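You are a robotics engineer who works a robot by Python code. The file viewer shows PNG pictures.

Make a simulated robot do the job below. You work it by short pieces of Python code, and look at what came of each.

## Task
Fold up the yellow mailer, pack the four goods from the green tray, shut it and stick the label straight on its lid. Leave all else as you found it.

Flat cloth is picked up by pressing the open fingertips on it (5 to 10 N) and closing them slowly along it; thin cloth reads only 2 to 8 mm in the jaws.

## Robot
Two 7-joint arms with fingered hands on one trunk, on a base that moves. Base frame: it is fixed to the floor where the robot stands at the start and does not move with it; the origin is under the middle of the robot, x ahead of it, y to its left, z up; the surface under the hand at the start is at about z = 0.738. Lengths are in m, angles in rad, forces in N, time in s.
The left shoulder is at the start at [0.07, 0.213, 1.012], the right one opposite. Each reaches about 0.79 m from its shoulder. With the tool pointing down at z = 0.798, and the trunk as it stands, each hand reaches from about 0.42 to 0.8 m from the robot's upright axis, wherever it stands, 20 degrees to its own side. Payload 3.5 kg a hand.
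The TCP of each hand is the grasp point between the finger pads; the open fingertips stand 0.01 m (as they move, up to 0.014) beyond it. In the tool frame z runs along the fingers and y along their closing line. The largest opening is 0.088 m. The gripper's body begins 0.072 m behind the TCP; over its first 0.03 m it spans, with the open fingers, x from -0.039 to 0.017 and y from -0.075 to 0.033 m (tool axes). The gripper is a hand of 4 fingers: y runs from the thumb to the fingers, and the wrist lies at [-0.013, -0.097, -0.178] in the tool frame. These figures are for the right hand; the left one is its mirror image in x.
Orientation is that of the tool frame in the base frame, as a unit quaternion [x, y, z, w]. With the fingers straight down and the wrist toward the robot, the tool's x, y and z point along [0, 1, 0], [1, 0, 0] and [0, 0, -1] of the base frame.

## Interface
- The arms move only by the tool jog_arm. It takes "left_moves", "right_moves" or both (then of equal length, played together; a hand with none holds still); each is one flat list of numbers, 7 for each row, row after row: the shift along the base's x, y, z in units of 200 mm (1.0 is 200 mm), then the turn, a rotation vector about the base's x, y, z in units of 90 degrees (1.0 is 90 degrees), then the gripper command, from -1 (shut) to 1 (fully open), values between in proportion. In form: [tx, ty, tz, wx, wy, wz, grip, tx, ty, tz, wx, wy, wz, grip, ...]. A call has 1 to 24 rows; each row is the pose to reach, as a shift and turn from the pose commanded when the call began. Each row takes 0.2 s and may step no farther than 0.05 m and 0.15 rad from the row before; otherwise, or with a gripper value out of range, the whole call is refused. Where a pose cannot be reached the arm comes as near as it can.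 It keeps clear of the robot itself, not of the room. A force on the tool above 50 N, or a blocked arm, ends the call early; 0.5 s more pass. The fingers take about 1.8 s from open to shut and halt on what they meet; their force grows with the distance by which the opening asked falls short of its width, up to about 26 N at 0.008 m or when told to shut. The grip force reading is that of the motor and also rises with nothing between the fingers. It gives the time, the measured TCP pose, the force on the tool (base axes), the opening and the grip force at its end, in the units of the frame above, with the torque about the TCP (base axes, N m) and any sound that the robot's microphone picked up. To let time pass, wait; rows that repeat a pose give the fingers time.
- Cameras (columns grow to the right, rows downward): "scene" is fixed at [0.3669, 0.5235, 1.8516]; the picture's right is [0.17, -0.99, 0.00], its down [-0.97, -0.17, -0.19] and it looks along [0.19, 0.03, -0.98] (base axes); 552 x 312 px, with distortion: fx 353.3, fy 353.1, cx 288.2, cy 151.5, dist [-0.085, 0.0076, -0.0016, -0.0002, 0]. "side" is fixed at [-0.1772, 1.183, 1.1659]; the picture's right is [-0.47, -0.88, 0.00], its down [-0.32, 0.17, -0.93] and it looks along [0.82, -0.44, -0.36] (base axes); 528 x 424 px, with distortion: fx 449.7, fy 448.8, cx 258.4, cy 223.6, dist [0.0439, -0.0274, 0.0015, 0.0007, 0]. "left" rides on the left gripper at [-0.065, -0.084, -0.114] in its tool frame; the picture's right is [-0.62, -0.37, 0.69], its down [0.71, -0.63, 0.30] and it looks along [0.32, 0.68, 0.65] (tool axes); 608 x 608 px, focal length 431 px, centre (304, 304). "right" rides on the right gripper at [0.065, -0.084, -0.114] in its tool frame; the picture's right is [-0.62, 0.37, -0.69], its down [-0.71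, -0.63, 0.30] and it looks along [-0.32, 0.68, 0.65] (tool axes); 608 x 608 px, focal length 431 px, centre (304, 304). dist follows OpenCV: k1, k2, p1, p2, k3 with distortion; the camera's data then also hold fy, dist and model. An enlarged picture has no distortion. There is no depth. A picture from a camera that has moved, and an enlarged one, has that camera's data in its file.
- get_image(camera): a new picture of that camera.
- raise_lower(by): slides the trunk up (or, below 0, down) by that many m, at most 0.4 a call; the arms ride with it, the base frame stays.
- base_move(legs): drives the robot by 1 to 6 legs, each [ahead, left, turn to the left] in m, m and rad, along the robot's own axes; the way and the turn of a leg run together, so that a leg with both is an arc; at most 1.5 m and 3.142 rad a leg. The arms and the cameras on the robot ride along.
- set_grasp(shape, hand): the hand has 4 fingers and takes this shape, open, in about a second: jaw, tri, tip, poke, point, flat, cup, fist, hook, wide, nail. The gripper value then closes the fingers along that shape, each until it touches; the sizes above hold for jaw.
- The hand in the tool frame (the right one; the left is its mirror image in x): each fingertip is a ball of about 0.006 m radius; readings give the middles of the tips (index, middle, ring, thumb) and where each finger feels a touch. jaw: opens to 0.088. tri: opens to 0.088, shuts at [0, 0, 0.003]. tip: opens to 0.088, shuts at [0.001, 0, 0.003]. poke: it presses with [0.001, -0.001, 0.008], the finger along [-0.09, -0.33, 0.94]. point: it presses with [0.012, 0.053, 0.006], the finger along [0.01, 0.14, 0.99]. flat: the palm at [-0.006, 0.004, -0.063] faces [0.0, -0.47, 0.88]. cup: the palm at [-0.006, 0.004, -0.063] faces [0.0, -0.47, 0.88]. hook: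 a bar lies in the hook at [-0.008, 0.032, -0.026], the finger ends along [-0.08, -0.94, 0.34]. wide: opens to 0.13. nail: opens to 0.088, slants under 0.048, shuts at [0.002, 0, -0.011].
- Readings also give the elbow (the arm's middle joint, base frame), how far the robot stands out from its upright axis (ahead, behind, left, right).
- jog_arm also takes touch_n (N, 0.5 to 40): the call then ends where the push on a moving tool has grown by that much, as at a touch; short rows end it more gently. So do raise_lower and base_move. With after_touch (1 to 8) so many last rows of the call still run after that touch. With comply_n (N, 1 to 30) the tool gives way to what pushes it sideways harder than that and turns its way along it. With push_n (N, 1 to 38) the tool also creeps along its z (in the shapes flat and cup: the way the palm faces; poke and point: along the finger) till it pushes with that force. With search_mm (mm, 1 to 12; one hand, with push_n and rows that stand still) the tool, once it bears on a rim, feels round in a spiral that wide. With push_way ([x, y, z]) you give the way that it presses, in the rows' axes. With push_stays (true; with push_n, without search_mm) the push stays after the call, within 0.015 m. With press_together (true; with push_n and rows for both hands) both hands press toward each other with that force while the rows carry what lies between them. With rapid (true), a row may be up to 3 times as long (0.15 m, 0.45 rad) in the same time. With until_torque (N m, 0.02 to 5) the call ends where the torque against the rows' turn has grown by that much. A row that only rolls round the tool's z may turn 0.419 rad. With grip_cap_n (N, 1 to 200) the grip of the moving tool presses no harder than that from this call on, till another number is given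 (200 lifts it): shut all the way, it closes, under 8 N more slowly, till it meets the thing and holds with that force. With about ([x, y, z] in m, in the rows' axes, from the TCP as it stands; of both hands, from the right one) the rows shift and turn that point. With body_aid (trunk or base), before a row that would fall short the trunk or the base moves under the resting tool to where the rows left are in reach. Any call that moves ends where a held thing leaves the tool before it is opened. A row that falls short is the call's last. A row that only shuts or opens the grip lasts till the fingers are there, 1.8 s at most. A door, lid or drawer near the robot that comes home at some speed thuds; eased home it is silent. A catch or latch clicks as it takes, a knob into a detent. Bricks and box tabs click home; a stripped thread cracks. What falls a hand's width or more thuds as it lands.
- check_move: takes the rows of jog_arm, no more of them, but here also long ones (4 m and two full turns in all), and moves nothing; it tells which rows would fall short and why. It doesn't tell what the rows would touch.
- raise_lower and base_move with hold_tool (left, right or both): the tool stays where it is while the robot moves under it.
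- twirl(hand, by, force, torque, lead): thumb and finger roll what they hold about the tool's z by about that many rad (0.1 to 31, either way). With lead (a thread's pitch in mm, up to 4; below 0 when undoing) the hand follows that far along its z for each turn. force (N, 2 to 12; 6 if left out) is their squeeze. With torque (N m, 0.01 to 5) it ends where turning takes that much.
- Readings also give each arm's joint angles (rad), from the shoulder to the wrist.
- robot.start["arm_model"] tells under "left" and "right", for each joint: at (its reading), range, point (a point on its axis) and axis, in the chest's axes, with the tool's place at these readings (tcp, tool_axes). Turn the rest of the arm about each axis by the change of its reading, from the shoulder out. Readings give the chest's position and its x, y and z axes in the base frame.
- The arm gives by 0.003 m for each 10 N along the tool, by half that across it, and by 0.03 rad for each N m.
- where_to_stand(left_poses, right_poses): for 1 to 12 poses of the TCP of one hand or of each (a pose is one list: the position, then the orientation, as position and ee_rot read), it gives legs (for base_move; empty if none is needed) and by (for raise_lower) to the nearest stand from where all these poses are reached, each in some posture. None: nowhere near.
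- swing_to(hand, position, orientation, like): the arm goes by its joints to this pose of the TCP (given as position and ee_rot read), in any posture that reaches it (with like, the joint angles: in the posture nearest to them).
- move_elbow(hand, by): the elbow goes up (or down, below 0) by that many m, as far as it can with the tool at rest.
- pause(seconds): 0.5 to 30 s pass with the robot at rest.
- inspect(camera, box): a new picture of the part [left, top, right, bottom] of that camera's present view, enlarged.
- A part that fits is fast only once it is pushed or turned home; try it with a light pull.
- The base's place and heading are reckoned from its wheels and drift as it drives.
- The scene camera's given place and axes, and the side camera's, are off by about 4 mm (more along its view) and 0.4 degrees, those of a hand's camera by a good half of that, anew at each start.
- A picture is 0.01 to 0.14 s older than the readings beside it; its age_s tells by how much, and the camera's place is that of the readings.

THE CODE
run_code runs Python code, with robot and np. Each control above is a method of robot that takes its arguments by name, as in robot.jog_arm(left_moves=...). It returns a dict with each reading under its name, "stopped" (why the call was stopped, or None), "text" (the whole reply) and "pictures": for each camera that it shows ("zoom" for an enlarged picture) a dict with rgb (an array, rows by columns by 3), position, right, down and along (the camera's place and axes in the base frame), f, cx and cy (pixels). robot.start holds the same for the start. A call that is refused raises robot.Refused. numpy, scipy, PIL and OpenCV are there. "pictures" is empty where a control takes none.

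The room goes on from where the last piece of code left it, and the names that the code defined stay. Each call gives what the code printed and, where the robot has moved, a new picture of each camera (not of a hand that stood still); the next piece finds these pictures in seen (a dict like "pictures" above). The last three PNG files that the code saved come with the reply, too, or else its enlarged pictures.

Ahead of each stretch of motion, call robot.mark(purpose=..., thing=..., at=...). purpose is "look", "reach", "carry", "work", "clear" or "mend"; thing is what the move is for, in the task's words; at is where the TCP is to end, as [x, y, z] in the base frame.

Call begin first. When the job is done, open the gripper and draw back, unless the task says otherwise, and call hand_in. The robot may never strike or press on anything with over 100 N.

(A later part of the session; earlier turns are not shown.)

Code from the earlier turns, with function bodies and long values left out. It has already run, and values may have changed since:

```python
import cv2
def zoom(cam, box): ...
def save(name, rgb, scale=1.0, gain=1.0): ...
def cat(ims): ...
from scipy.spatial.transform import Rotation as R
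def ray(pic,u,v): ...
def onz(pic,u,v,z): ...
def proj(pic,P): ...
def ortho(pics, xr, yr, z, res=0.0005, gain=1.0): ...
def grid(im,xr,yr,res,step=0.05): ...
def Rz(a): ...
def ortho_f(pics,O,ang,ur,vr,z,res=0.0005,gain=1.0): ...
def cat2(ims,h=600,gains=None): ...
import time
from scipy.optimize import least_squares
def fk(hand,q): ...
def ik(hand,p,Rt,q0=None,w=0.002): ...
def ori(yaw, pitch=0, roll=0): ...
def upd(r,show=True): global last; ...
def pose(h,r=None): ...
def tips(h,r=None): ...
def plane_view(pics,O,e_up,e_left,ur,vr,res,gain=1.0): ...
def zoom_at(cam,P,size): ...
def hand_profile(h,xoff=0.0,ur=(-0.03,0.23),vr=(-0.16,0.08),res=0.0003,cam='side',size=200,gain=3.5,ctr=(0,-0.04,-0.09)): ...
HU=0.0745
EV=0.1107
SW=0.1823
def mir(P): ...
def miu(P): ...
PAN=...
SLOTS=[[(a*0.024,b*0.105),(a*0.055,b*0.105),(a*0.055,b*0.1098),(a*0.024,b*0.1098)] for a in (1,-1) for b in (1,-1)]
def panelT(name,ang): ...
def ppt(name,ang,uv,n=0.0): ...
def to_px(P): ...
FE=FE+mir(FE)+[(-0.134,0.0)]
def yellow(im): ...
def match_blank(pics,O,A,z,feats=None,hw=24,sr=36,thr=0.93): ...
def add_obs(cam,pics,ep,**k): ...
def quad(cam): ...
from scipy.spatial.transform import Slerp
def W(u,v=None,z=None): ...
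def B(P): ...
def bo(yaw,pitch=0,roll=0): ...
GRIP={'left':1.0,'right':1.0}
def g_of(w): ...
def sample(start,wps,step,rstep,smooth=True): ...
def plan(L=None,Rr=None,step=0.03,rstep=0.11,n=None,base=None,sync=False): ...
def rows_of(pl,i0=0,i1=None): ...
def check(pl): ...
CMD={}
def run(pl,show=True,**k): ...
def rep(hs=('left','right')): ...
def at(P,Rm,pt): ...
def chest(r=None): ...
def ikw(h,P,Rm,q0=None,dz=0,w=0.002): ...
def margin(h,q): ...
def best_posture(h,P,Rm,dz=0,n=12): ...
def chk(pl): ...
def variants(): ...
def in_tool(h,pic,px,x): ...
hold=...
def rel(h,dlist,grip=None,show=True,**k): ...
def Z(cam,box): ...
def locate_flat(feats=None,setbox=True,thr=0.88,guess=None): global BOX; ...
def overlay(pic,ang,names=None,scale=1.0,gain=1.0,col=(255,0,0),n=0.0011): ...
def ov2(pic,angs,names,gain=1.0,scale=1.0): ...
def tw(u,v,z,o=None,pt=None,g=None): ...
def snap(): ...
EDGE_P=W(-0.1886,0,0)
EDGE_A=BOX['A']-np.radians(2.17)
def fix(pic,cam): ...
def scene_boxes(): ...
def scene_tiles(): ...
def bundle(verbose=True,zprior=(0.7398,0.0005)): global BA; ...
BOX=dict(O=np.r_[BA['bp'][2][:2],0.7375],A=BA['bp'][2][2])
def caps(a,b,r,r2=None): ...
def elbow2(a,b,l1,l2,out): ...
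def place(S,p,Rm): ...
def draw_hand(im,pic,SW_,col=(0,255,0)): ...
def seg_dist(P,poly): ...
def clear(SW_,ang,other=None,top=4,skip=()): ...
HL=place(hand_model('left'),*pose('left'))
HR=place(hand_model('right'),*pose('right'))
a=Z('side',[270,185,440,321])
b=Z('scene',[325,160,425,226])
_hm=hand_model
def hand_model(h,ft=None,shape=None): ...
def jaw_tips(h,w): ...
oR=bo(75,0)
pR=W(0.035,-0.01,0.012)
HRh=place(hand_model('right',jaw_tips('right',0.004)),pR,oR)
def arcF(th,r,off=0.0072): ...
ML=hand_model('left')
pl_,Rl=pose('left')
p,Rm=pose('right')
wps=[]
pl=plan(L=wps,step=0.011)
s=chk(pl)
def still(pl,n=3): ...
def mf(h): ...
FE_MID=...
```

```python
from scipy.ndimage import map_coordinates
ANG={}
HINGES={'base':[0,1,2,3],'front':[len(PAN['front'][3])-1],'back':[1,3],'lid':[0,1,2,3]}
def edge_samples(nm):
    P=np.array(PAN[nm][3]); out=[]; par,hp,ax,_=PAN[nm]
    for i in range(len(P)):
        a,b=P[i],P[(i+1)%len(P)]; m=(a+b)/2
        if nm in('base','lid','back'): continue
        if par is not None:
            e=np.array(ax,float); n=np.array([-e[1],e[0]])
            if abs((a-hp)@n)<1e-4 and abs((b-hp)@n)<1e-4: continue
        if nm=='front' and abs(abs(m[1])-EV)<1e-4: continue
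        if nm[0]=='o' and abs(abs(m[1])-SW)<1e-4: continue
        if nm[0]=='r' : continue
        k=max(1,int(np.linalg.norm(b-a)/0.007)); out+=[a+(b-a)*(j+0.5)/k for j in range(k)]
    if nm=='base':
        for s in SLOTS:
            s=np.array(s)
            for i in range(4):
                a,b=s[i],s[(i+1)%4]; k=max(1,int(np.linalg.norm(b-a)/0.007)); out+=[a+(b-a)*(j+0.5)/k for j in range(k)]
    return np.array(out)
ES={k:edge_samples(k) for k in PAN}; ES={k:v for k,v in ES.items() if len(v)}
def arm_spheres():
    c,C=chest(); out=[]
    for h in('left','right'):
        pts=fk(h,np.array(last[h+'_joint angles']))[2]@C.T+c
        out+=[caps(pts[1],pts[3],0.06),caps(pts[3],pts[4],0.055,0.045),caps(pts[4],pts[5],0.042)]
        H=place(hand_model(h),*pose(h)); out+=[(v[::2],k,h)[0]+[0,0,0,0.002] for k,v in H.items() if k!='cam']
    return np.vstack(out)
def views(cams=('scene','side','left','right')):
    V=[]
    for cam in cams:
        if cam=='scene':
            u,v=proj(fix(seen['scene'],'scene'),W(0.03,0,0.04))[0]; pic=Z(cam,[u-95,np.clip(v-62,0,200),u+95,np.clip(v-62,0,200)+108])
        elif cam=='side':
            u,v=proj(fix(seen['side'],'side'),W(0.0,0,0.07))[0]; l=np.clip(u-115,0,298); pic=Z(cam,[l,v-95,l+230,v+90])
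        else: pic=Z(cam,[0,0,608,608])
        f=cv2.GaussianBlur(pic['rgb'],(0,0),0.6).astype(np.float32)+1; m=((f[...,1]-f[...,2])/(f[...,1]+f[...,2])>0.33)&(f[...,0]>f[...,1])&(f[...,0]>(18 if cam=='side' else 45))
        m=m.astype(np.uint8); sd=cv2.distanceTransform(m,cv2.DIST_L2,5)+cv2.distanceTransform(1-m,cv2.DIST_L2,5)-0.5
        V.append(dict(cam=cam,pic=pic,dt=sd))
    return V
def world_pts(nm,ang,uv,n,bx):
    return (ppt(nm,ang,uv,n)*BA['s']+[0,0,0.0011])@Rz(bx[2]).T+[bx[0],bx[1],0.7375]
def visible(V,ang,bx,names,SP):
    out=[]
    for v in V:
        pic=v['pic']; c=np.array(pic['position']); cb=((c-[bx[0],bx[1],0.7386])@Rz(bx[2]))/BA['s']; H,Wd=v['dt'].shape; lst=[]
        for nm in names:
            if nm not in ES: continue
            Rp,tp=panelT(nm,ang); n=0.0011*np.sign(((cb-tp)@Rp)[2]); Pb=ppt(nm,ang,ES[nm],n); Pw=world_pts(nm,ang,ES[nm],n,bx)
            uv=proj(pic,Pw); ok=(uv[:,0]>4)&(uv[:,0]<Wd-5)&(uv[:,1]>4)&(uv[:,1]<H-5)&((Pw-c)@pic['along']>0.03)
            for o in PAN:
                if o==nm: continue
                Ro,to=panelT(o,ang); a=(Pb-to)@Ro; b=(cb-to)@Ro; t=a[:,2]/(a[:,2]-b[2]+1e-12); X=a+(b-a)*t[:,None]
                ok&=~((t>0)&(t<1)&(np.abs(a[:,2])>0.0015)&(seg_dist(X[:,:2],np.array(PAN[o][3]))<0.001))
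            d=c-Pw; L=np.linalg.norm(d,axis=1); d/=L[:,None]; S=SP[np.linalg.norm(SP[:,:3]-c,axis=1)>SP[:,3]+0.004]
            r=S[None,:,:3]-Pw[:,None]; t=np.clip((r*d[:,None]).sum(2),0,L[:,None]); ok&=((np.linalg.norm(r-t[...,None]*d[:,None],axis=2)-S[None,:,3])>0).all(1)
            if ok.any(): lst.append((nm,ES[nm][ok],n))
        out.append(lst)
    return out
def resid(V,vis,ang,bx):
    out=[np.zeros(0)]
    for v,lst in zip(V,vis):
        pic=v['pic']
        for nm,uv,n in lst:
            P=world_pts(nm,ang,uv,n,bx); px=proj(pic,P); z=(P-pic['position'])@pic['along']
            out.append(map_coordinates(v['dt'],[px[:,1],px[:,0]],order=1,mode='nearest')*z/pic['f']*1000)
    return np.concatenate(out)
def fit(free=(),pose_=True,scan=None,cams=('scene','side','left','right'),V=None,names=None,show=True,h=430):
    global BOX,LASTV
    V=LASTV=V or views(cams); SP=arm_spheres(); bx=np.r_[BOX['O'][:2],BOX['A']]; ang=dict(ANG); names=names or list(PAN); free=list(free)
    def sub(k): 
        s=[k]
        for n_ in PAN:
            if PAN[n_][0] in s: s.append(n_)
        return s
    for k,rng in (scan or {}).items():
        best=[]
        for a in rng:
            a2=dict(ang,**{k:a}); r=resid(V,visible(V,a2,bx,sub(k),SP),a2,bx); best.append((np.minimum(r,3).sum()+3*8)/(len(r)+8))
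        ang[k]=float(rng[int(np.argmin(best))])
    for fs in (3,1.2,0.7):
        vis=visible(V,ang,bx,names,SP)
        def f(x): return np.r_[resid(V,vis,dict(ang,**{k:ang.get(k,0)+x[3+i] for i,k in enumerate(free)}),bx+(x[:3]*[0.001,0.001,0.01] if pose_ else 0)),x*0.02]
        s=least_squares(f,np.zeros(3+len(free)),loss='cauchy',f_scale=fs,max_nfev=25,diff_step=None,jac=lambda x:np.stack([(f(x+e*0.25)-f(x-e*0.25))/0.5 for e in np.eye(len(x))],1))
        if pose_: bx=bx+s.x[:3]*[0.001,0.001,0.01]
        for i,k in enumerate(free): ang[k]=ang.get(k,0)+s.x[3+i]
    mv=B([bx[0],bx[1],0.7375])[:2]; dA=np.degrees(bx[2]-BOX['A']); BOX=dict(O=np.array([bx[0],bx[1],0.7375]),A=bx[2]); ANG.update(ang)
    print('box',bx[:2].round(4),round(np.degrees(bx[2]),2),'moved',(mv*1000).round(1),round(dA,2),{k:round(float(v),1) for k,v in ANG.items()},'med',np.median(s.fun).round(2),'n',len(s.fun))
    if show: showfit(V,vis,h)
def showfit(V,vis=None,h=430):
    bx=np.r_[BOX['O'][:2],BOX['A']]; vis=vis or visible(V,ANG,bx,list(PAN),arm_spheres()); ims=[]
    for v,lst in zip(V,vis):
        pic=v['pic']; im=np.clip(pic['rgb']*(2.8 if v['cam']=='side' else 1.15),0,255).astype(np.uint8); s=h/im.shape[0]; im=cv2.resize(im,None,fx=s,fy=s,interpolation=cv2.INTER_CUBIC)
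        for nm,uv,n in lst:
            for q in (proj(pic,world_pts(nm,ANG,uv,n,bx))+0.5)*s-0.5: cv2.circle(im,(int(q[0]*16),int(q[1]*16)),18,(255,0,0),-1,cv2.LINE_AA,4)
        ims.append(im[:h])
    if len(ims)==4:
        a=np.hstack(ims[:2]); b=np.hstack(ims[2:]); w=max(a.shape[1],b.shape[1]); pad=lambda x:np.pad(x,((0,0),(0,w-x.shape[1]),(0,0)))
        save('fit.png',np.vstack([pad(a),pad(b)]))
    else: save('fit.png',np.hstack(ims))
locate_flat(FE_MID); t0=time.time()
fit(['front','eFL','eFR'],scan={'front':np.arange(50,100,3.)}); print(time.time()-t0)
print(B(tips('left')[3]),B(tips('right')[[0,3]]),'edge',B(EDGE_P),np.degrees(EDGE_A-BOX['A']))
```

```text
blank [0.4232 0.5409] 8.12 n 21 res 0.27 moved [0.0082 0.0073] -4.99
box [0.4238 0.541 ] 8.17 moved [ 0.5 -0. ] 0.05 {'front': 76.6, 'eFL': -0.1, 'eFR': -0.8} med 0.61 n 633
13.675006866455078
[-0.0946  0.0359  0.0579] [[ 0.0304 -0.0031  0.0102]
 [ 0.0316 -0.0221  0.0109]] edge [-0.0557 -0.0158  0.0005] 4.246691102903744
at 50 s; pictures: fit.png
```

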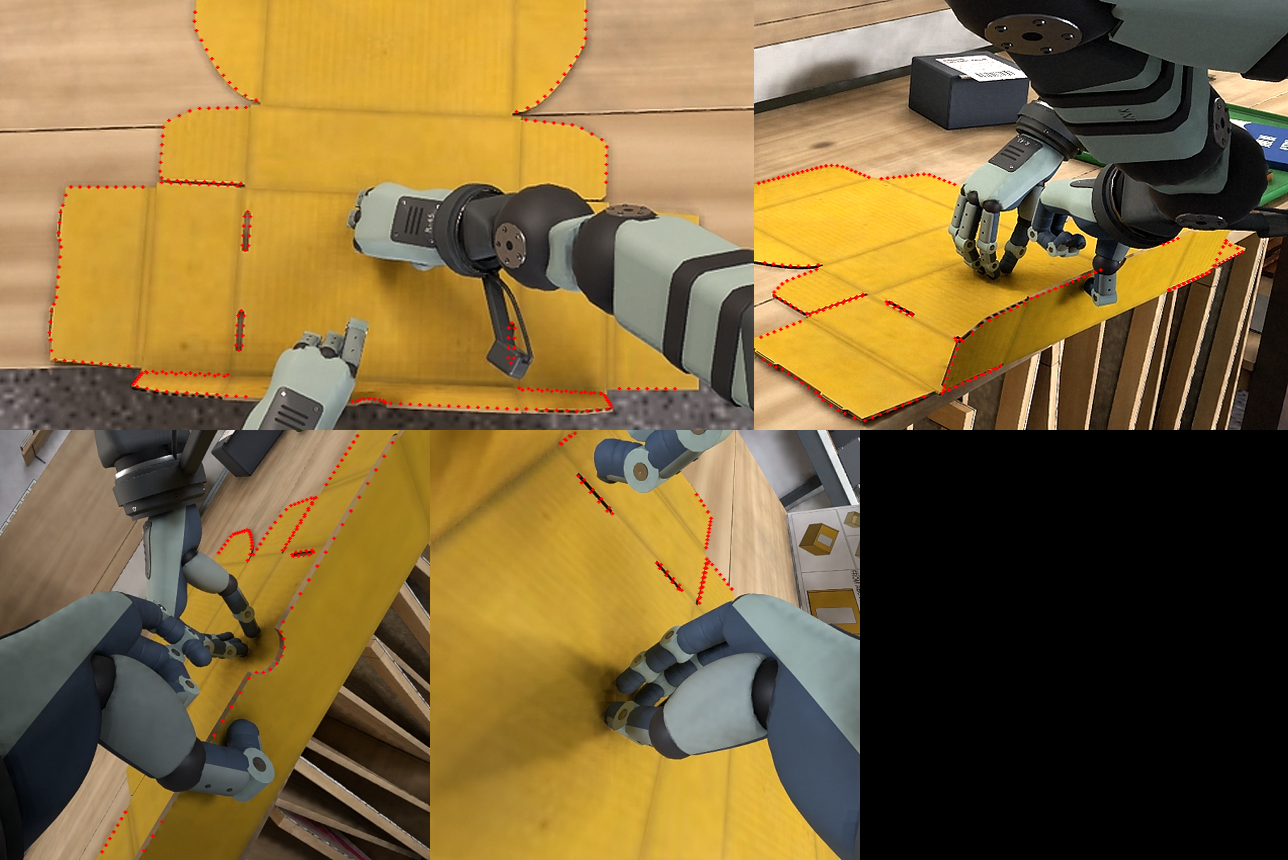

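```python
HRh=place(hand_model('right'),*pose('right')); ML=hand_model('left')
for v in (0.0,-0.015):
  for th,yaw,pit in [(100,-20,12),(115,-20,12),(115,-10,8),(115,-20,30),(125,-10,8),(115,-45,15)]:
    u,z=arcF(th,0.054); o=bo(yaw,pit); print(v,th,yaw,pit,clear(place(ML,*tw(u,v,z,o)[:2]),{'front':th},HRh))
print(pose('left')[1].T@Rz(BOX['A']))
```

```text
0.0 100 -20 12 thumb/front 1 index/o-palm 8 index/o-thumb 13 middle/front 14
0.0 115 -20 12 index/o-palm -4 thumb/front 1 index/o-thumb 1 ring/o-palm 11
0.0 115 -10 8 index/o-palm -8 thumb/front 1 index/o-thumb 6 middle/front 13
0.0 115 -20 30 thumb/front 1 index/o-palm 7 index/o-thumb 14 middle/front 14
0.0 125 -10 8 index/o-palm -13 thumb/front 1 index/o-thumb 4 ring/o-index 5
0.0 115 -45 15 thumb/front 1 middle/front 8 ring/o-palm 10 index/o-wrist 10
-0.015 100 -20 12 thumb/front 1 index/o-palm 6 index/o-thumb 11 index/o-wrist 12
-0.015 115 -20 12 index/o-palm -5 index/o-thumb -3 thumb/front 1 index/o-wrist 7
-0.015 115 -10 8 index/o-palm -7 index/o-thumb -5 thumb/front 1 middle/o-palm 11
-0.015 115 -20 30 thumb/front 1 index/o-palm 5 index/o-wrist 5 index/o-thumb 9
-0.015 125 -10 8 index/o-palm -11 index/o-thumb -10 thumb/front 1 middle/o-palm 3
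-0.015 115 -45 15 thumb/front 1 index/o-wrist 7 ring/o-palm 8 middle/front 8
[[ 0.3801  0.9249 -0.0052]
 [ 0.8832 -0.3613  0.2991]
 [ 0.2748 -0.1183 -0.9542]]
at 50 s; pictures: none, as the robot has not moved
```

```python
wps=[]
for th,r_,v,yaw,pit in [(80,0.054,0.024,-24,19),(83,0.052,0.008,-27,22),(88,0.053,-0.008,-30,25),(96,0.057,-0.018,-33,28),(106,0.059,-0.018,-35,30),(118,0.059,-0.016,-36,32)]:
    u,z=arcF(th,r_); o=bo(yaw,pit); wps.append(tw(u,v,z,o)); print(th,clear(place(ML,*wps[-1][:2]),{'front':th},HRh))
pl=plan(L=wps,step=0.009); s=chk(pl); print(s)
if 'short' not in s:
    robot.mark(purpose="work",thing="yellow mailer: bend the front wall past upright",at=wps[-1][0].round(3).tolist())
    hold('right',26,n=3)
    run(still(pl,3)); print(mf('left'))
    ANG['front']=110; fit(['front'],scan={'front':np.arange(90,126,3.)})
```

```text
80 thumb/front 1 middle/front 14 ring/front 19 index/front 35
83 thumb/front 1 middle/front 13 ring/front 17 index/front 32
88 thumb/front 1 middle/front 12 ring/front 18 index/o-wrist 26
96 thumb/front 1 middle/front 13 index/o-wrist 19 ring/front 19
106 thumb/front 1 index/o-wrist 11 index/o-cam 15 middle/front 15
118 thumb/front 1 index/o-wrist 2 index/o-palm 6 ring/o-palm 8
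N=10 every row is in reach
t 51.4 stopped: None ["right joints allow a turn about the tool's z of: [1.396, -1.745]"]
  left tcp [-0.0671  0.0266  0.0554] F [-2.1  0.1 -1.3]
  right tcp [ 0.0321 -0.0112  0.0133] idx [ 0.029  -0.0013  0.0103] thb [ 0.0302 -0.0215  0.0115] F [ 0.5 -1.  26.2] w 0.0077 g 0.1 q [ 1.94  0.12  0.45  1.58 -0.15 -0.14 -1.18] {'right_touch': [[0.0081, 0.0099, 0.0095], [-0.0061, 0.0067, 0.0099], None, [0.0031, -0.013, 0.0095]]}
t 54.5 stopped: None ["left joints allow a turn about the tool's z of: [2.618, -1.745]"]
  left tcp [-0.031  -0.0318  0.065 ] idx [-0.0175 -0.0427  0.087 ] thb [-0.0571 -0.0175  0.0615] F [-4.1 -1.9  2.1] w 0.0419 g 0.0 q [ 1.58  0.62  0.81  2.15 -0.49  0.67 -1.78] {'left_touch': [None, None, None, [-0.0009, -0.0226, -0.0052]]}
  right tcp [ 0.0317 -0.0094  0.0138] F [ 1.7  2.7 27. ]
[-3.39 -0.69  0.46]
box [0.4232 0.5409] 8.21 moved [-0.5 -0. ] 0.04 {'front': 117.8, 'eFL': -0.1, 'eFR': -0.8} med 0.62 n 561
at 54 s; pictures: scene, right, left, side, fit.png
```

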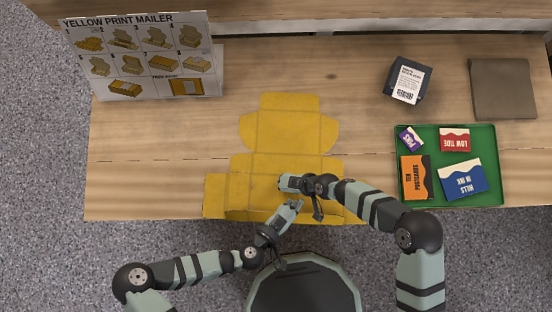

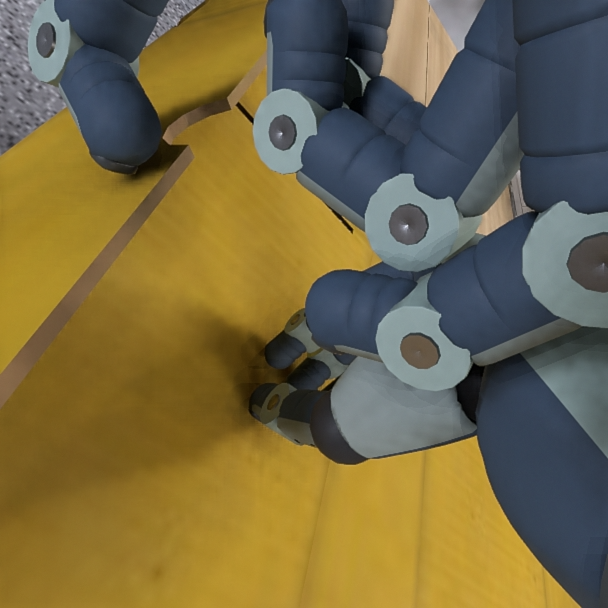

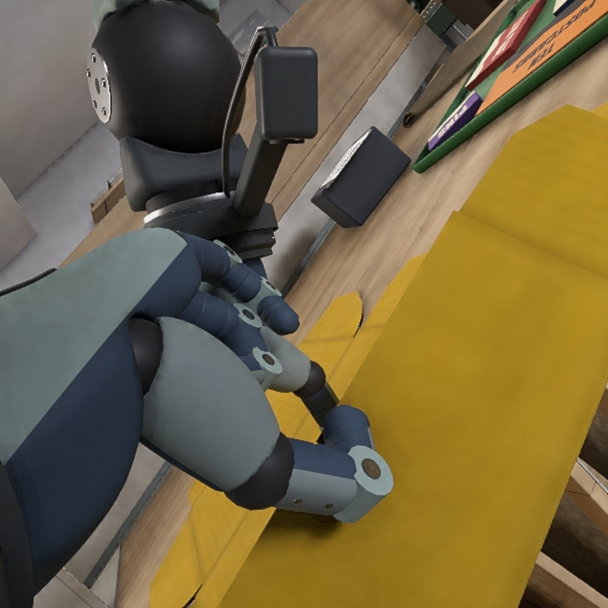

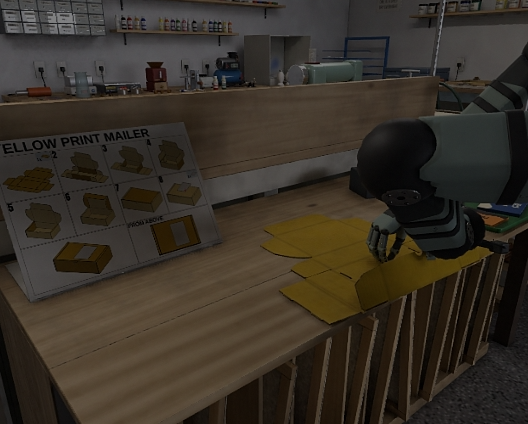

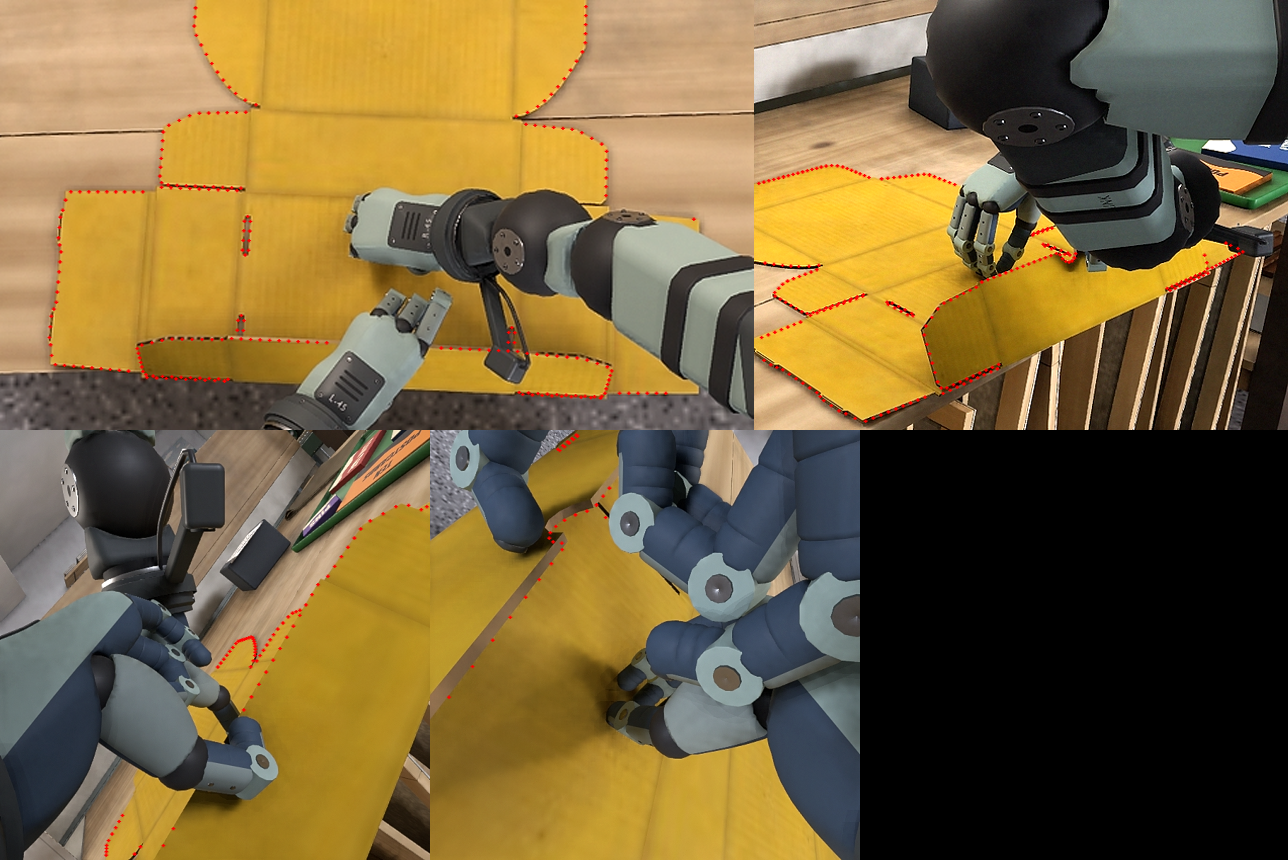

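```python
wps=[]
for th,r_,v,yaw,pit in [(100,0.058,-0.005,-35,28),(80,0.057,0.01,-35,24),(66,0.058,0.025,-35,20)]:
    u,z=arcF(th,r_); wps.append(tw(u,v,z,bo(yaw,pit)))
robot.mark(purpose="clear",thing="yellow mailer's front wall",at=wps[-1][0].round(3).tolist())
run(still(plan(L=wps,step=0.018),2)); print(mf('left'))
fit(['front'],scan={'front':np.arange(66,120,3.)},show=False)
save('a.png',np.zeros((8,8,3)))
```

```text
t 57.1 stopped: None ["left joints allow a turn about the tool's z of: [2.618, -0.349]"]
  left tcp [-0.0766  0.0081  0.0493] idx [-0.0596 -0.0049  0.0674] thb [-0.1008  0.0253  0.0516] F [-1.6 -0.6  0.5] w 0.0411 g 0.1 q [ 1.74  0.71  0.72  2.31 -0.22  0.71 -1.58] {'left_touch': [None, None, None, [0.0034, -0.0229, -0.0058]]}
  right tcp [ 0.0321 -0.0114  0.0132] F [-0.2  1.1 27.3]
[-0.92  0.03  0.05]
box [0.4236 0.541 ] 8.28 moved [0.4 0.1] 0.07 {'front': 68.4, 'eFL': -0.1, 'eFR': -0.8} med 0.58 n 668
at 57 s; pictures: scene, left, side, a.png
```

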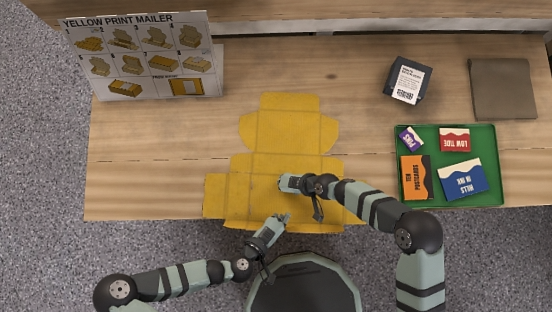

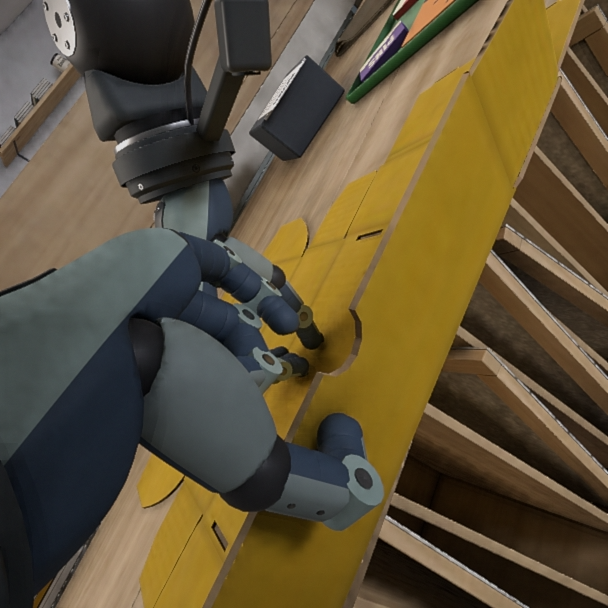

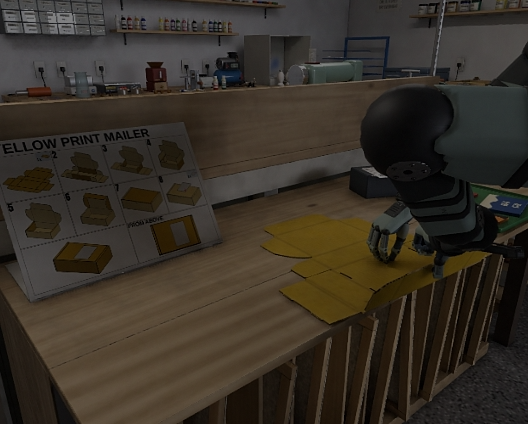

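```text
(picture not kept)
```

```python
def cl_min(SW_,other):
    A_=np.vstack(list(SW_.values())); B_=np.vstack(list(other.values()))
    return (np.linalg.norm(A_[:,None,:3]-B_[None,:,:3],axis=2)-A_[:,None,3]-B_[None,:,3]).min()
HRh=place(hand_model('right'),*pose('right')); ML=hand_model('left')
for th in (110,125,140,155,168):
    row=[]
    for v in (0.01,0.03,0.05,0.07):
        best=max((round(cl_min(place(ML,*tw(*(arcF(th,0.058)[0],v,arcF(th,0.058)[1]),bo(yaw,pit,rol))[:2]),HRh)*1000),yaw,pit,rol) for yaw in (-15,-35,-55) for pit in (15,30) for rol in (0,-20))
        row.append(best)
    print(th,row)
for th,v,yaw,pit,rol in [(125,0.03,-35,30,0),(140,0.045,-35,30,0),(155,0.055,-35,30,0),(168,0.06,-35,25,0),(168,0.06,-35,15,0)]:
    u,z=arcF(th,0.058); print(th,clear(place(ML,*tw(u,v,z,bo(yaw,pit,rol))[:2]),{'front':th},HRh))
```

```text
110 [(19, -55, 30, 0), (25, -55, 30, 0), (33, -55, 30, 0), (45, -15, 30, -20)]
125 [(5, -55, 30, 0), (12, -55, 30, 0), (20, -15, 30, -20), (38, -15, 30, -20)]
140 [(-6, -55, 30, 0), (-1, -55, 30, 0), (15, -15, 30, -20), (35, -15, 30, -20)]
155 [(-10, -55, 30, 0), (-7, -15, 30, -20), (13, -15, 30, -20), (32, -15, 30, -20)]
168 [(-11, -55, 30, 0), (-9, -15, 30, -20), (10, -15, 30, -20), (30, -15, 30, -20)]
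125 thumb/front 1 index/o-palm 5 ring/o-index 15 ring/o-palm 16
140 index/o-palm -3 index/o-index -1 thumb/front 1 middle/o-index 10
155 index/o-index -10 index/o-palm -6 thumb/front 2 index/o-middle 7
168 index/o-index -12 index/o-palm -6 index/o-middle 0 thumb/front 2
168 index/o-index -14 index/o-middle -6 index/o-palm -4 thumb/front 2
at 57 s; pictures: none, as the robot has not moved
```

```python
wps=[]
for th,r_,v,yaw,pit,rol in [(85,0.057,0.022,-32,22,-3),(105,0.058,0.025,-28,26,-8),(122,0.058,0.04,-20,28,-15),(138,0.058,0.056,-15,28,-20),(153,0.058,0.062,-15,26,-20),(168,0.058,0.064,-15,22,-20)]:
    u,z=arcF(th,r_); wps.append(tw(u,v,z,bo(yaw,pit,rol))); print(th,clear(place(ML,*wps[-1][:2]),{'front':th},HRh))
pl=plan(L=wps,step=0.014); s=chk(pl); print(s)
if 'short' not in s:
    robot.mark(purpose="work",thing="yellow mailer: crease the front wall",at=wps[-1][0].round(3).tolist())
    run(still(pl,3),); print(mf('left'))
    for k in range(2):
        upd(robot.pause(seconds=1.5),False); print(mf('left'))
    ANG['front']=160; fit(['front'],scan={'front':np.arange(140,180,3.)},h=330)
```

```text
85 thumb/front -0 middle/front 14 ring/front 20 index/front 31
105 thumb/front 0 middle/front 15 index/o-palm 17 ring/front 18
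122 thumb/front 1 index/o-index 8 index/o-palm 9 middle/front 15
138 thumb/front 1 ring/front 15 middle/front 16 index/o-index 20
153 thumb/front 1 ring/front 17 middle/front 19 index/o-index 22
168 thumb/front 1 thumb/base 12 thumb/bench 14 ring/front 20
N=9 every row is in reach
t 60.0 stopped: None ["left joints allow a turn about the tool's z of: [3.316, -4.712]"]
  left tcp [0.0041 0.0499 0.0373] idx [0.0258 0.0502 0.055 ] thb [-0.0262  0.0488  0.042 ] F [-22.   -2.9  32.1] w 0.0411 g 0.0 q [ 1.62  0.76  0.81  2.   -0.24  0.53 -1.13] {'left_touch': [None, None, None, [-0.0077, -0.0245, -0.0056]]}
  right tcp [ 0.029  -0.0106  0.0138] F [ 5.3  3.3 24.4]
[-21.17  -1.33  30.72]
[-23.33  -6.56  33.94]
[-24.16  -8.7   34.27]
box [0.4278 0.5435] 6.04 moved [4.4 1.9] -2.24 {'front': 140.8, 'eFL': -0.1, 'eFR': -0.8} med 0.9 n 562
at 63 s; pictures: scene, left, side, fit.png
```

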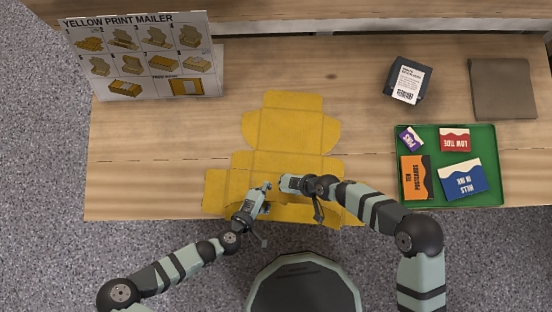

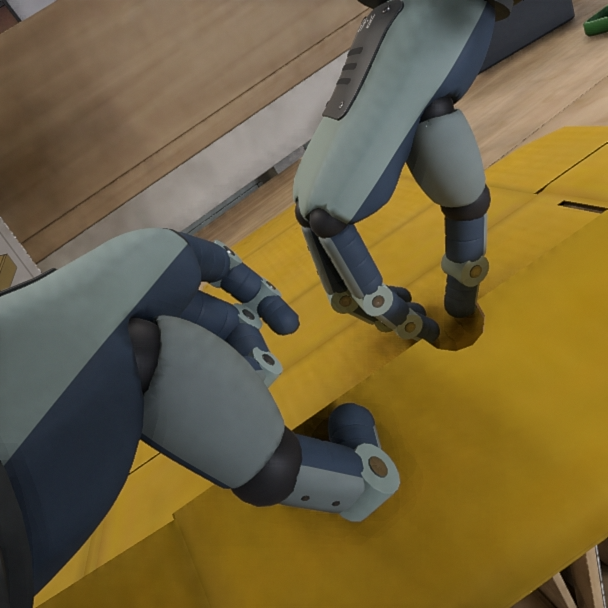

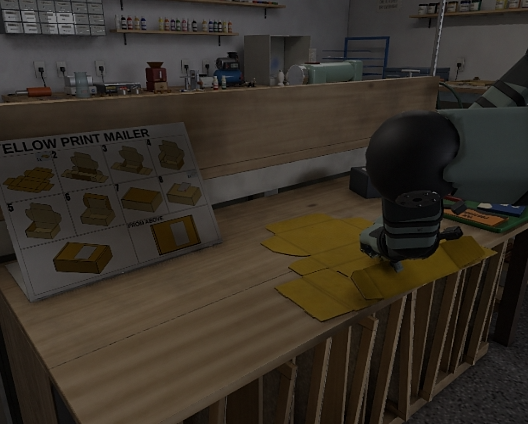

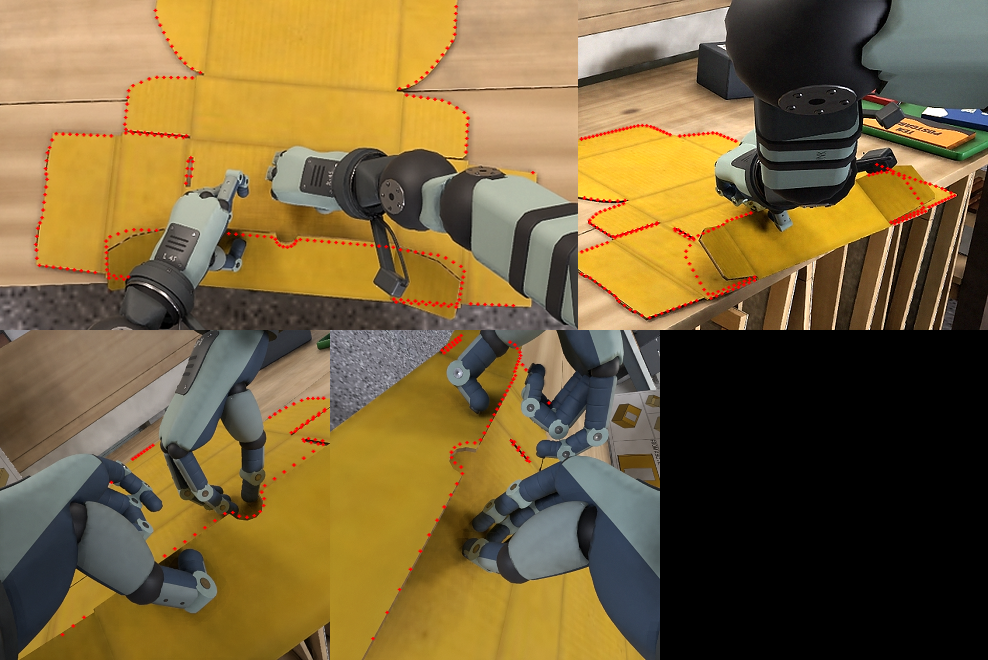

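```python
wps=[]
for th,r_,v,yaw,pit,rol in [(138,0.058,0.054,-15,26,-20),(115,0.058,0.05,-20,26,-14),(90,0.058,0.045,-28,22,-6),(70,0.058,0.04,-35,20,0),(52,0.059,0.035,-35,20,0)]:
    u,z=arcF(th,r_); wps.append(tw(u,v,z,bo(yaw,pit,rol)))
robot.mark(purpose="clear",thing="yellow mailer's front wall",at=wps[-1][0].round(3).tolist())
run(still(plan(L=wps,step=0.018,base={'left':CMD['left']}),2)); print(mf('left'))
fit(['front','eFL','eFR'],scan={'front':np.arange(50,110,3.),'eFL':np.arange(-40,10,4.),'eFR':np.arange(-40,10,4.)},h=330)
```

```text
t 65.5 stopped: None ["left joints allow a turn about the tool's z of: [2.618, -0.524]"]
  left tcp [-0.0904  0.0184  0.0402] idx [-0.0734  0.0053  0.0582] thb [-0.1133  0.035   0.0411] F [-0.4 -0.6  0.2] w 0.0404 g 0.1 q [ 1.72  0.79  0.69  2.31 -0.24  0.62 -1.68] {}
  right tcp [ 0.0245 -0.013   0.0133] F [-3.9  0.3 25.9]
[0.16 0.27 0.02]
box [0.428  0.5435] 6.0 moved [0.2 0. ] -0.04 {'front': 68.0, 'eFL': -10.5, 'eFR': -11.5} med 0.58 n 611
at 66 s; pictures: scene, left, side, fit.png
```

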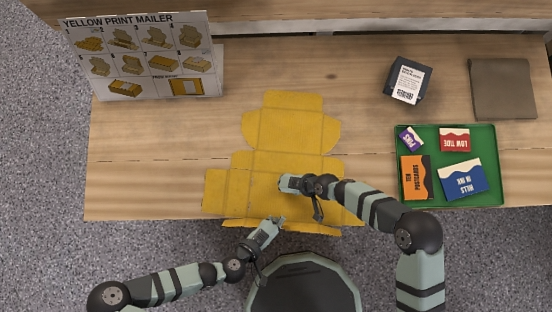

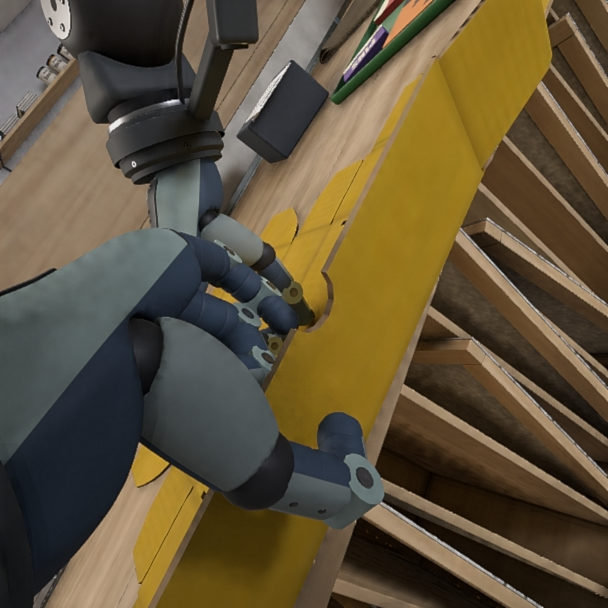

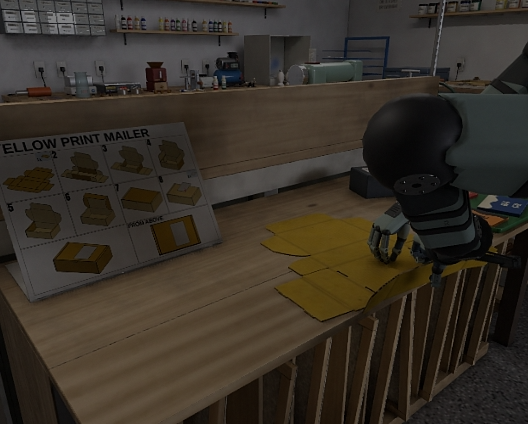

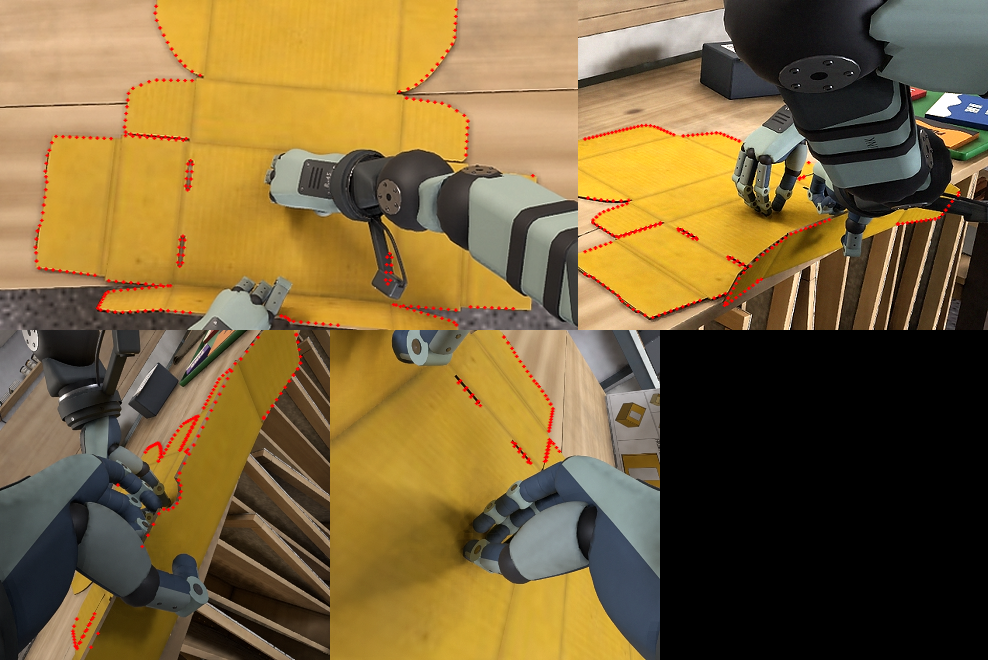

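```python
BOX_now=dict(BOX)
# plan in the pose the blank will be set down in: square to the bench edge
En=np.array([np.cos(EDGE_A),np.sin(EDGE_A),0]); Ev=np.array([-np.sin(EDGE_A),np.cos(EDGE_A),0])
O_t=BOX['O']-En*((BOX['O']-EDGE_P)@En-0.047); BOX_t=dict(O=O_t,A=EDGE_A); BOX=BOX_t
print(O_t,np.degrees(EDGE_A),B(np.r_[last['robot x, y, heading'][:2],0]))
def cl_pan(SW_,ang,names):
    v=np.vstack(list(SW_.values())); Pb=B(v[:,:3])-[0,0,0.0011]; m=9
    for nm in names:
        Rp,tp=panelT(nm,ang); L=(Pb-tp)@Rp; m=min(m,(np.hypot(seg_dist(L[:,:2],np.array(PAN[nm][3])),L[:,2])-v[:,3]-0.0011).min())
    return m
MLs=hand_model('left',jaw_tips('left',0.006),'jaw')
for u0 in (-0.015,-0.03):
  for yaw,pit,rol in [(-20,0,0),(-20,15,0),(-45,0,0),(-45,15,0),(-45,15,15),(-70,15,20),(-70,30,20),(-45,30,0)]:
    o=bo(yaw,pit,rol); H=place(MLs,at(W(u0,-0.02,0.0085),o,[0,-0.005,0.003]),o)
    th=next((t for t in range(90,150,2) if cl_pan(H,{'back':t},['back','lid','dL','tuck'])<0),150)
    print(u0,yaw,pit,rol,'lid touches at',th,'front wall gap %.0f'%(1000*cl_pan(H,ANG,['front','eFL'])))
BOX=BOX_now
```

```text
[0.414  0.5405 0.7375] 12.413057767874886 [-0.4713 -0.0654 -0.7375]
-0.015 -20 0 0 lid touches at 118 front wall gap 36
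-0.015 -20 15 0 lid touches at 126 front wall gap 8
-0.015 -45 0 0 lid touches at 116 front wall gap 46
-0.015 -45 15 0 lid touches at 122 front wall gap 22
-0.015 -45 15 15 lid touches at 128 front wall gap 10
-0.015 -70 15 20 lid touches at 128 front wall gap 17
-0.015 -70 30 20 lid touches at 132 front wall gap 3
-0.015 -45 30 0 lid touches at 128 front wall gap -1
-0.03 -20 0 0 lid touches at 126 front wall gap 29
-0.03 -20 15 0 lid touches at 132 front wall gap 7
-0.03 -45 0 0 lid touches at 122 front wall gap 35
-0.03 -45 15 0 lid touches at 128 front wall gap 12
-0.03 -45 15 15 lid touches at 132 front wall gap 6
-0.03 -70 15 20 lid touches at 132 front wall gap 9
-0.03 -70 30 20 lid touches at 138 front wall gap -7
-0.03 -45 30 0 lid touches at 134 front wall gap -11
at 66 s; pictures: none, as the robot has not moved
```

```python
def Rb(ax,deg): return R.from_rotvec(Rz(BOX['A'])@np.array(ax,float)*np.radians(deg)).as_matrix()
def palmup(psi,sig,rho): return Rb((0,-1,0),rho)@bo(psi-180,-(90-sig))
BOX=BOX_t
MRo=hand_model('right',jaw_tips('right',0.088),'jaw'); MID=np.array([-0.009,0.05,0.003]); RING=np.array([-0.023,0.05,0.0003])
o=bo(-25,15); Hh=place(MLs,at(W(-0.015,-0.02,0.0085),o,[0,-0.005,0.003]),o)
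q=np.array([1.6,0.5,0.5,1.2,0,0,1.5])
for th,ld,psi,sig,rho in [(8,0,85,12,5),(30,5,88,12,28),(60,10,90,12,55),(90,15,92,12,80),(110,15,95,12,92),(130,-5,98,12,98)]:
    a=dict(ANG,back=th,lid=ld,dR=25); P=W(ppt('lid',a,(0.160,-0.092),-0.0072)[0]+[0,0,0.0011]); o=palmup(psi,sig,rho); p=at(P,o,RING)
    q,e1,e2=ikw('right',p,o,q); print(th,B(p).round(3),q.round(2),round(e1,4),clear(place(MRo,p,o),a,Hh,top=6))
BOX=BOX_now
for v,yaw,pit in [(-0.025,0,20),(-0.025,0,10),(-0.025,-10,12)]:
    o=bo(yaw,pit); print(chk(plan(L=[(W(-0.10,0.0,0.11),bo(-20,12)),(W(-0.11,v,0.10),o),(W(-0.093,v,0.047),o),(W(-0.103,v-0.01,0.11),Rz(0.11)@o)])))
```

```text
8 [ 0.18  -0.084  0.057] [ 1.68  0.36  0.63  0.99 -0.08 -0.71  1.5 ] 0.0 index/dR -9 ring/bench -4 middle/bench -4 middle/dR -4 index/bench -1 ring/lid 0
30 [ 0.149 -0.083  0.093] [ 1.88  0.5   0.54  1.48 -0.17 -0.19  1.2 ] 0.0 index/dR -10 middle/dR -5 palm/dR -2 ring/lid 0 ring/dR 0 middle/lid 2
60 [ 0.094 -0.082  0.121] [ 1.93  0.63  0.46  1.88 -0.43  0.33  0.65] 0.0 palm/dR -9 index/dR -9 middle/dR -5 ring/dR -1 ring/lid 0 middle/lid 4
90 [ 0.033 -0.081  0.119] [ 1.62  0.71  0.48  2.03 -1.03  0.5  -0.23] 0.0 palm/dR -11 middle/dR -6 ring/dR -2 index/dR -2 ring/lid 0 middle/lid 6
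110 [-0.002 -0.08   0.104] [ 1.4   0.69  0.52  2.03 -1.32  0.42 -0.68] 0.0 palm/dR -12 ring/dR -4 middle/dR -2 ring/lid 0 index/dR 5 middle/lid 8
130 [-0.025 -0.079  0.086] [ 1.27  0.66  0.54  2.   -1.45  0.36 -0.89] 0.0 palm/dR -12 wrist/eFR -7 middle/dR -4 ring/dR -4 ring/lid 0 index/dR 0
N=11 left hand would fall short: row 7, 8, 9, 10, 11 (row 7: joint 4, 5 at its end (1 is at the shoulder); short by 0.012 m and 0.07 rad; another posture of the arm reaches the last pose; with body_aid the robot looks for a place from which the rows are in reach)
N=10 every row is in reach
N=9 every row is in reach
at 66 s; pictures: scene, side
```

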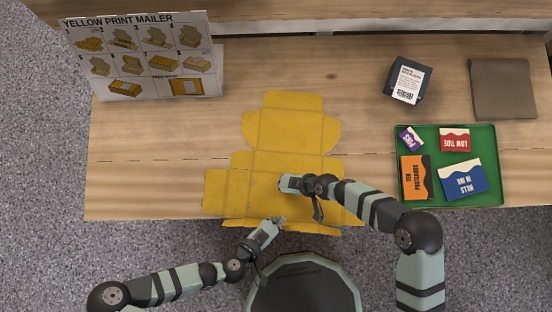

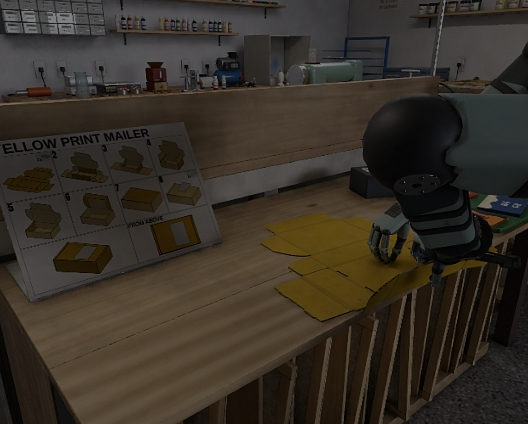

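```python
p,Rm=pose('right'); pl_,Rl=pose('left')
BOX=BOX_t; o2=palmup(85,14,0); p2=at(W(0.163,-0.215,0.03),o2,RING); BOX=BOX_now
rv=R.from_matrix(o2@Rm.T).as_rotvec(); print(np.degrees(np.linalg.norm(rv)),rv/np.linalg.norm(rv))
omid=bo(95,0,0); omid=R.from_rotvec(Rm@np.array([0,0.66,0.75])*np.radians(88)).as_matrix()@Rm
if omid[2,0]<0: omid=R.from_rotvec(-Rm@np.array([0,0.66,0.75])*np.radians(88)).as_matrix()@Rm
oq=Slerp([0,1],R.from_matrix([Rm,omid]))(0.15).as_matrix()
Rw=[(p+[0,0,0.045],oq,-0.7),(W(0.08,-0.12,0.10),omid,0.2),(p2,o2,1.0)]
oL=bo(-3,11)
Lw=[(pl_-0.010*Rz(BOX['A'])[:,0]+[0,0,0.02],Rl),(W(-0.102,0.005,0.095),bo(-24,14)),(W(-0.104,-0.025,0.10),oL)]
pl=plan(L=Lw,Rr=Rw,step=0.035,rstep=0.14); s=chk(pl); print(s)
def audit(pl,ang,every=2,models=None,top=2,skip=()):
    N=len(next(iter(pl.values()))['P'])
    for i in sorted(set(list(range(0,N,every))+[N-1])):
        Hs={}
        for h in('left','right'):
            if h in pl:
                M_=(models or {}).get(h) or (hand_model(h,jaw_tips(h,(pl[h]['G'][i]+1)*0.044),'jaw') if last[h+'_shape']=='jaw' else hand_model(h))
                Hs[h]=place(M_,pl[h]['P'][i],pl[h]['R'][i])
            else: Hs[h]=place(hand_model(h),*pose(h))
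        a=ang(i/(N-1)) if callable(ang) else ang
        print(i,' || '.join(h[0]+': '+clear(Hs[h],a,Hs['left' if h=='right' else 'right'],top=top,skip=skip) for h in pl))
audit(pl,ANG,3)
```

```text
172.88538720120468 [-0.0288  0.6209 -0.7833]
N=22 every row is in reach
0 l: middle/front 1 ring/front 8 || r: middle/base 28 thumb/base 29
3 l: middle/front 17 thumb/front 17 || r: ring/base 51 ring/back 52
6 l: thumb/front 25 index/front 31 || r: ring/back 56 ring/base 57
9 l: thumb/front 37 index/front 43 || r: ring/back 60 ring/eBR 60
12 l: thumb/front 39 index/front 44 || r: ring/eBR 51 ring/bench 53
15 l: thumb/front 42 index/front 45 || r: ring/bench 37 ring/eBR 39
18 l: thumb/front 43 index/front 46 || r: ring/bench 26 middle/bench 29
21 l: thumb/front 45 index/front 47 || r: middle/bench 20 index/bench 21
at 66 s; pictures: scene, side
```

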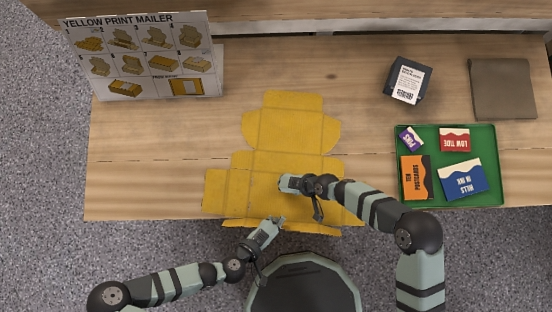

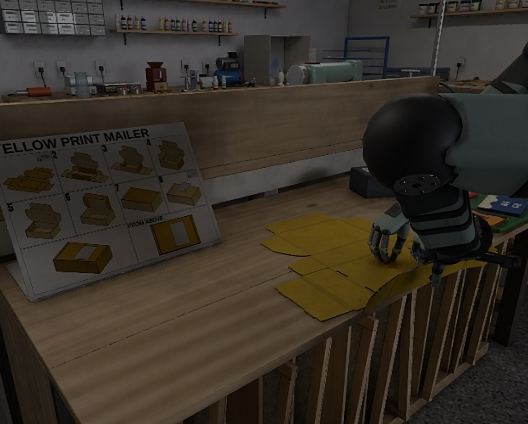

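```python
Rw[-1]=(p2+[0,0,0.008],o2,1.0)
pl=plan(L=Lw,Rr=Rw,step=0.035,rstep=0.14)
robot.mark(purpose="reach",thing="yellow mailer: front wall (left) and the lid's right edge (right)",at=Rw[-1][0].round(3).tolist())
run(pl); print('right err',(pose('right')[0]-Rw[-1][0])@Rz(BOX['A']),R.from_matrix(pose('right')[1]@o2.T).as_rotvec()@Rz(BOX['A']))
upd(robot.set_grasp(shape="jaw",hand="left"),False); GRIP['left']=1.0
fit(['front','eFL','eFR'],show=False); save('a.png',np.zeros((8,8,3)))
```

```text
t 71.2 stopped: None ["left joints allow a turn about the tool's z of: [0.0, 0.0]", "right joints allow a turn about the tool's z of: [0.349, -2.094]"]
  left tcp [-0.1057 -0.0236  0.0991] idx [-0.0817 -0.0257  0.1134] thb [-0.1334 -0.0218  0.1045] F [-0.2  0.1  0. ] w 0.0404 g 0.0 q [ 2.35 -0.23  0.88  2.45  0.98  0.7   0.74] {}
  right tcp [ 0.1938 -0.1868  0.0734] idx [ 0.2005 -0.1956  0.0252] thb [ 0.1925 -0.1744  0.1216] F [-0.3  0.2  1.1] w 0.0818 g 0.1 q [ 1.66  0.56  0.9   0.84  0.48 -0.98  1.  ] {}
right err [-0.0007 -0.0021 -0.0132] [ 0.0098 -0.001   0.0048]
box [0.4278 0.5431] 5.88 moved [-0.2 -0.4] -0.12 {'front': 67.9, 'eFL': -10.3, 'eFR': -11.4} med 0.61 n 899
at 73 s; pictures: scene, right, left, side, a.png
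```

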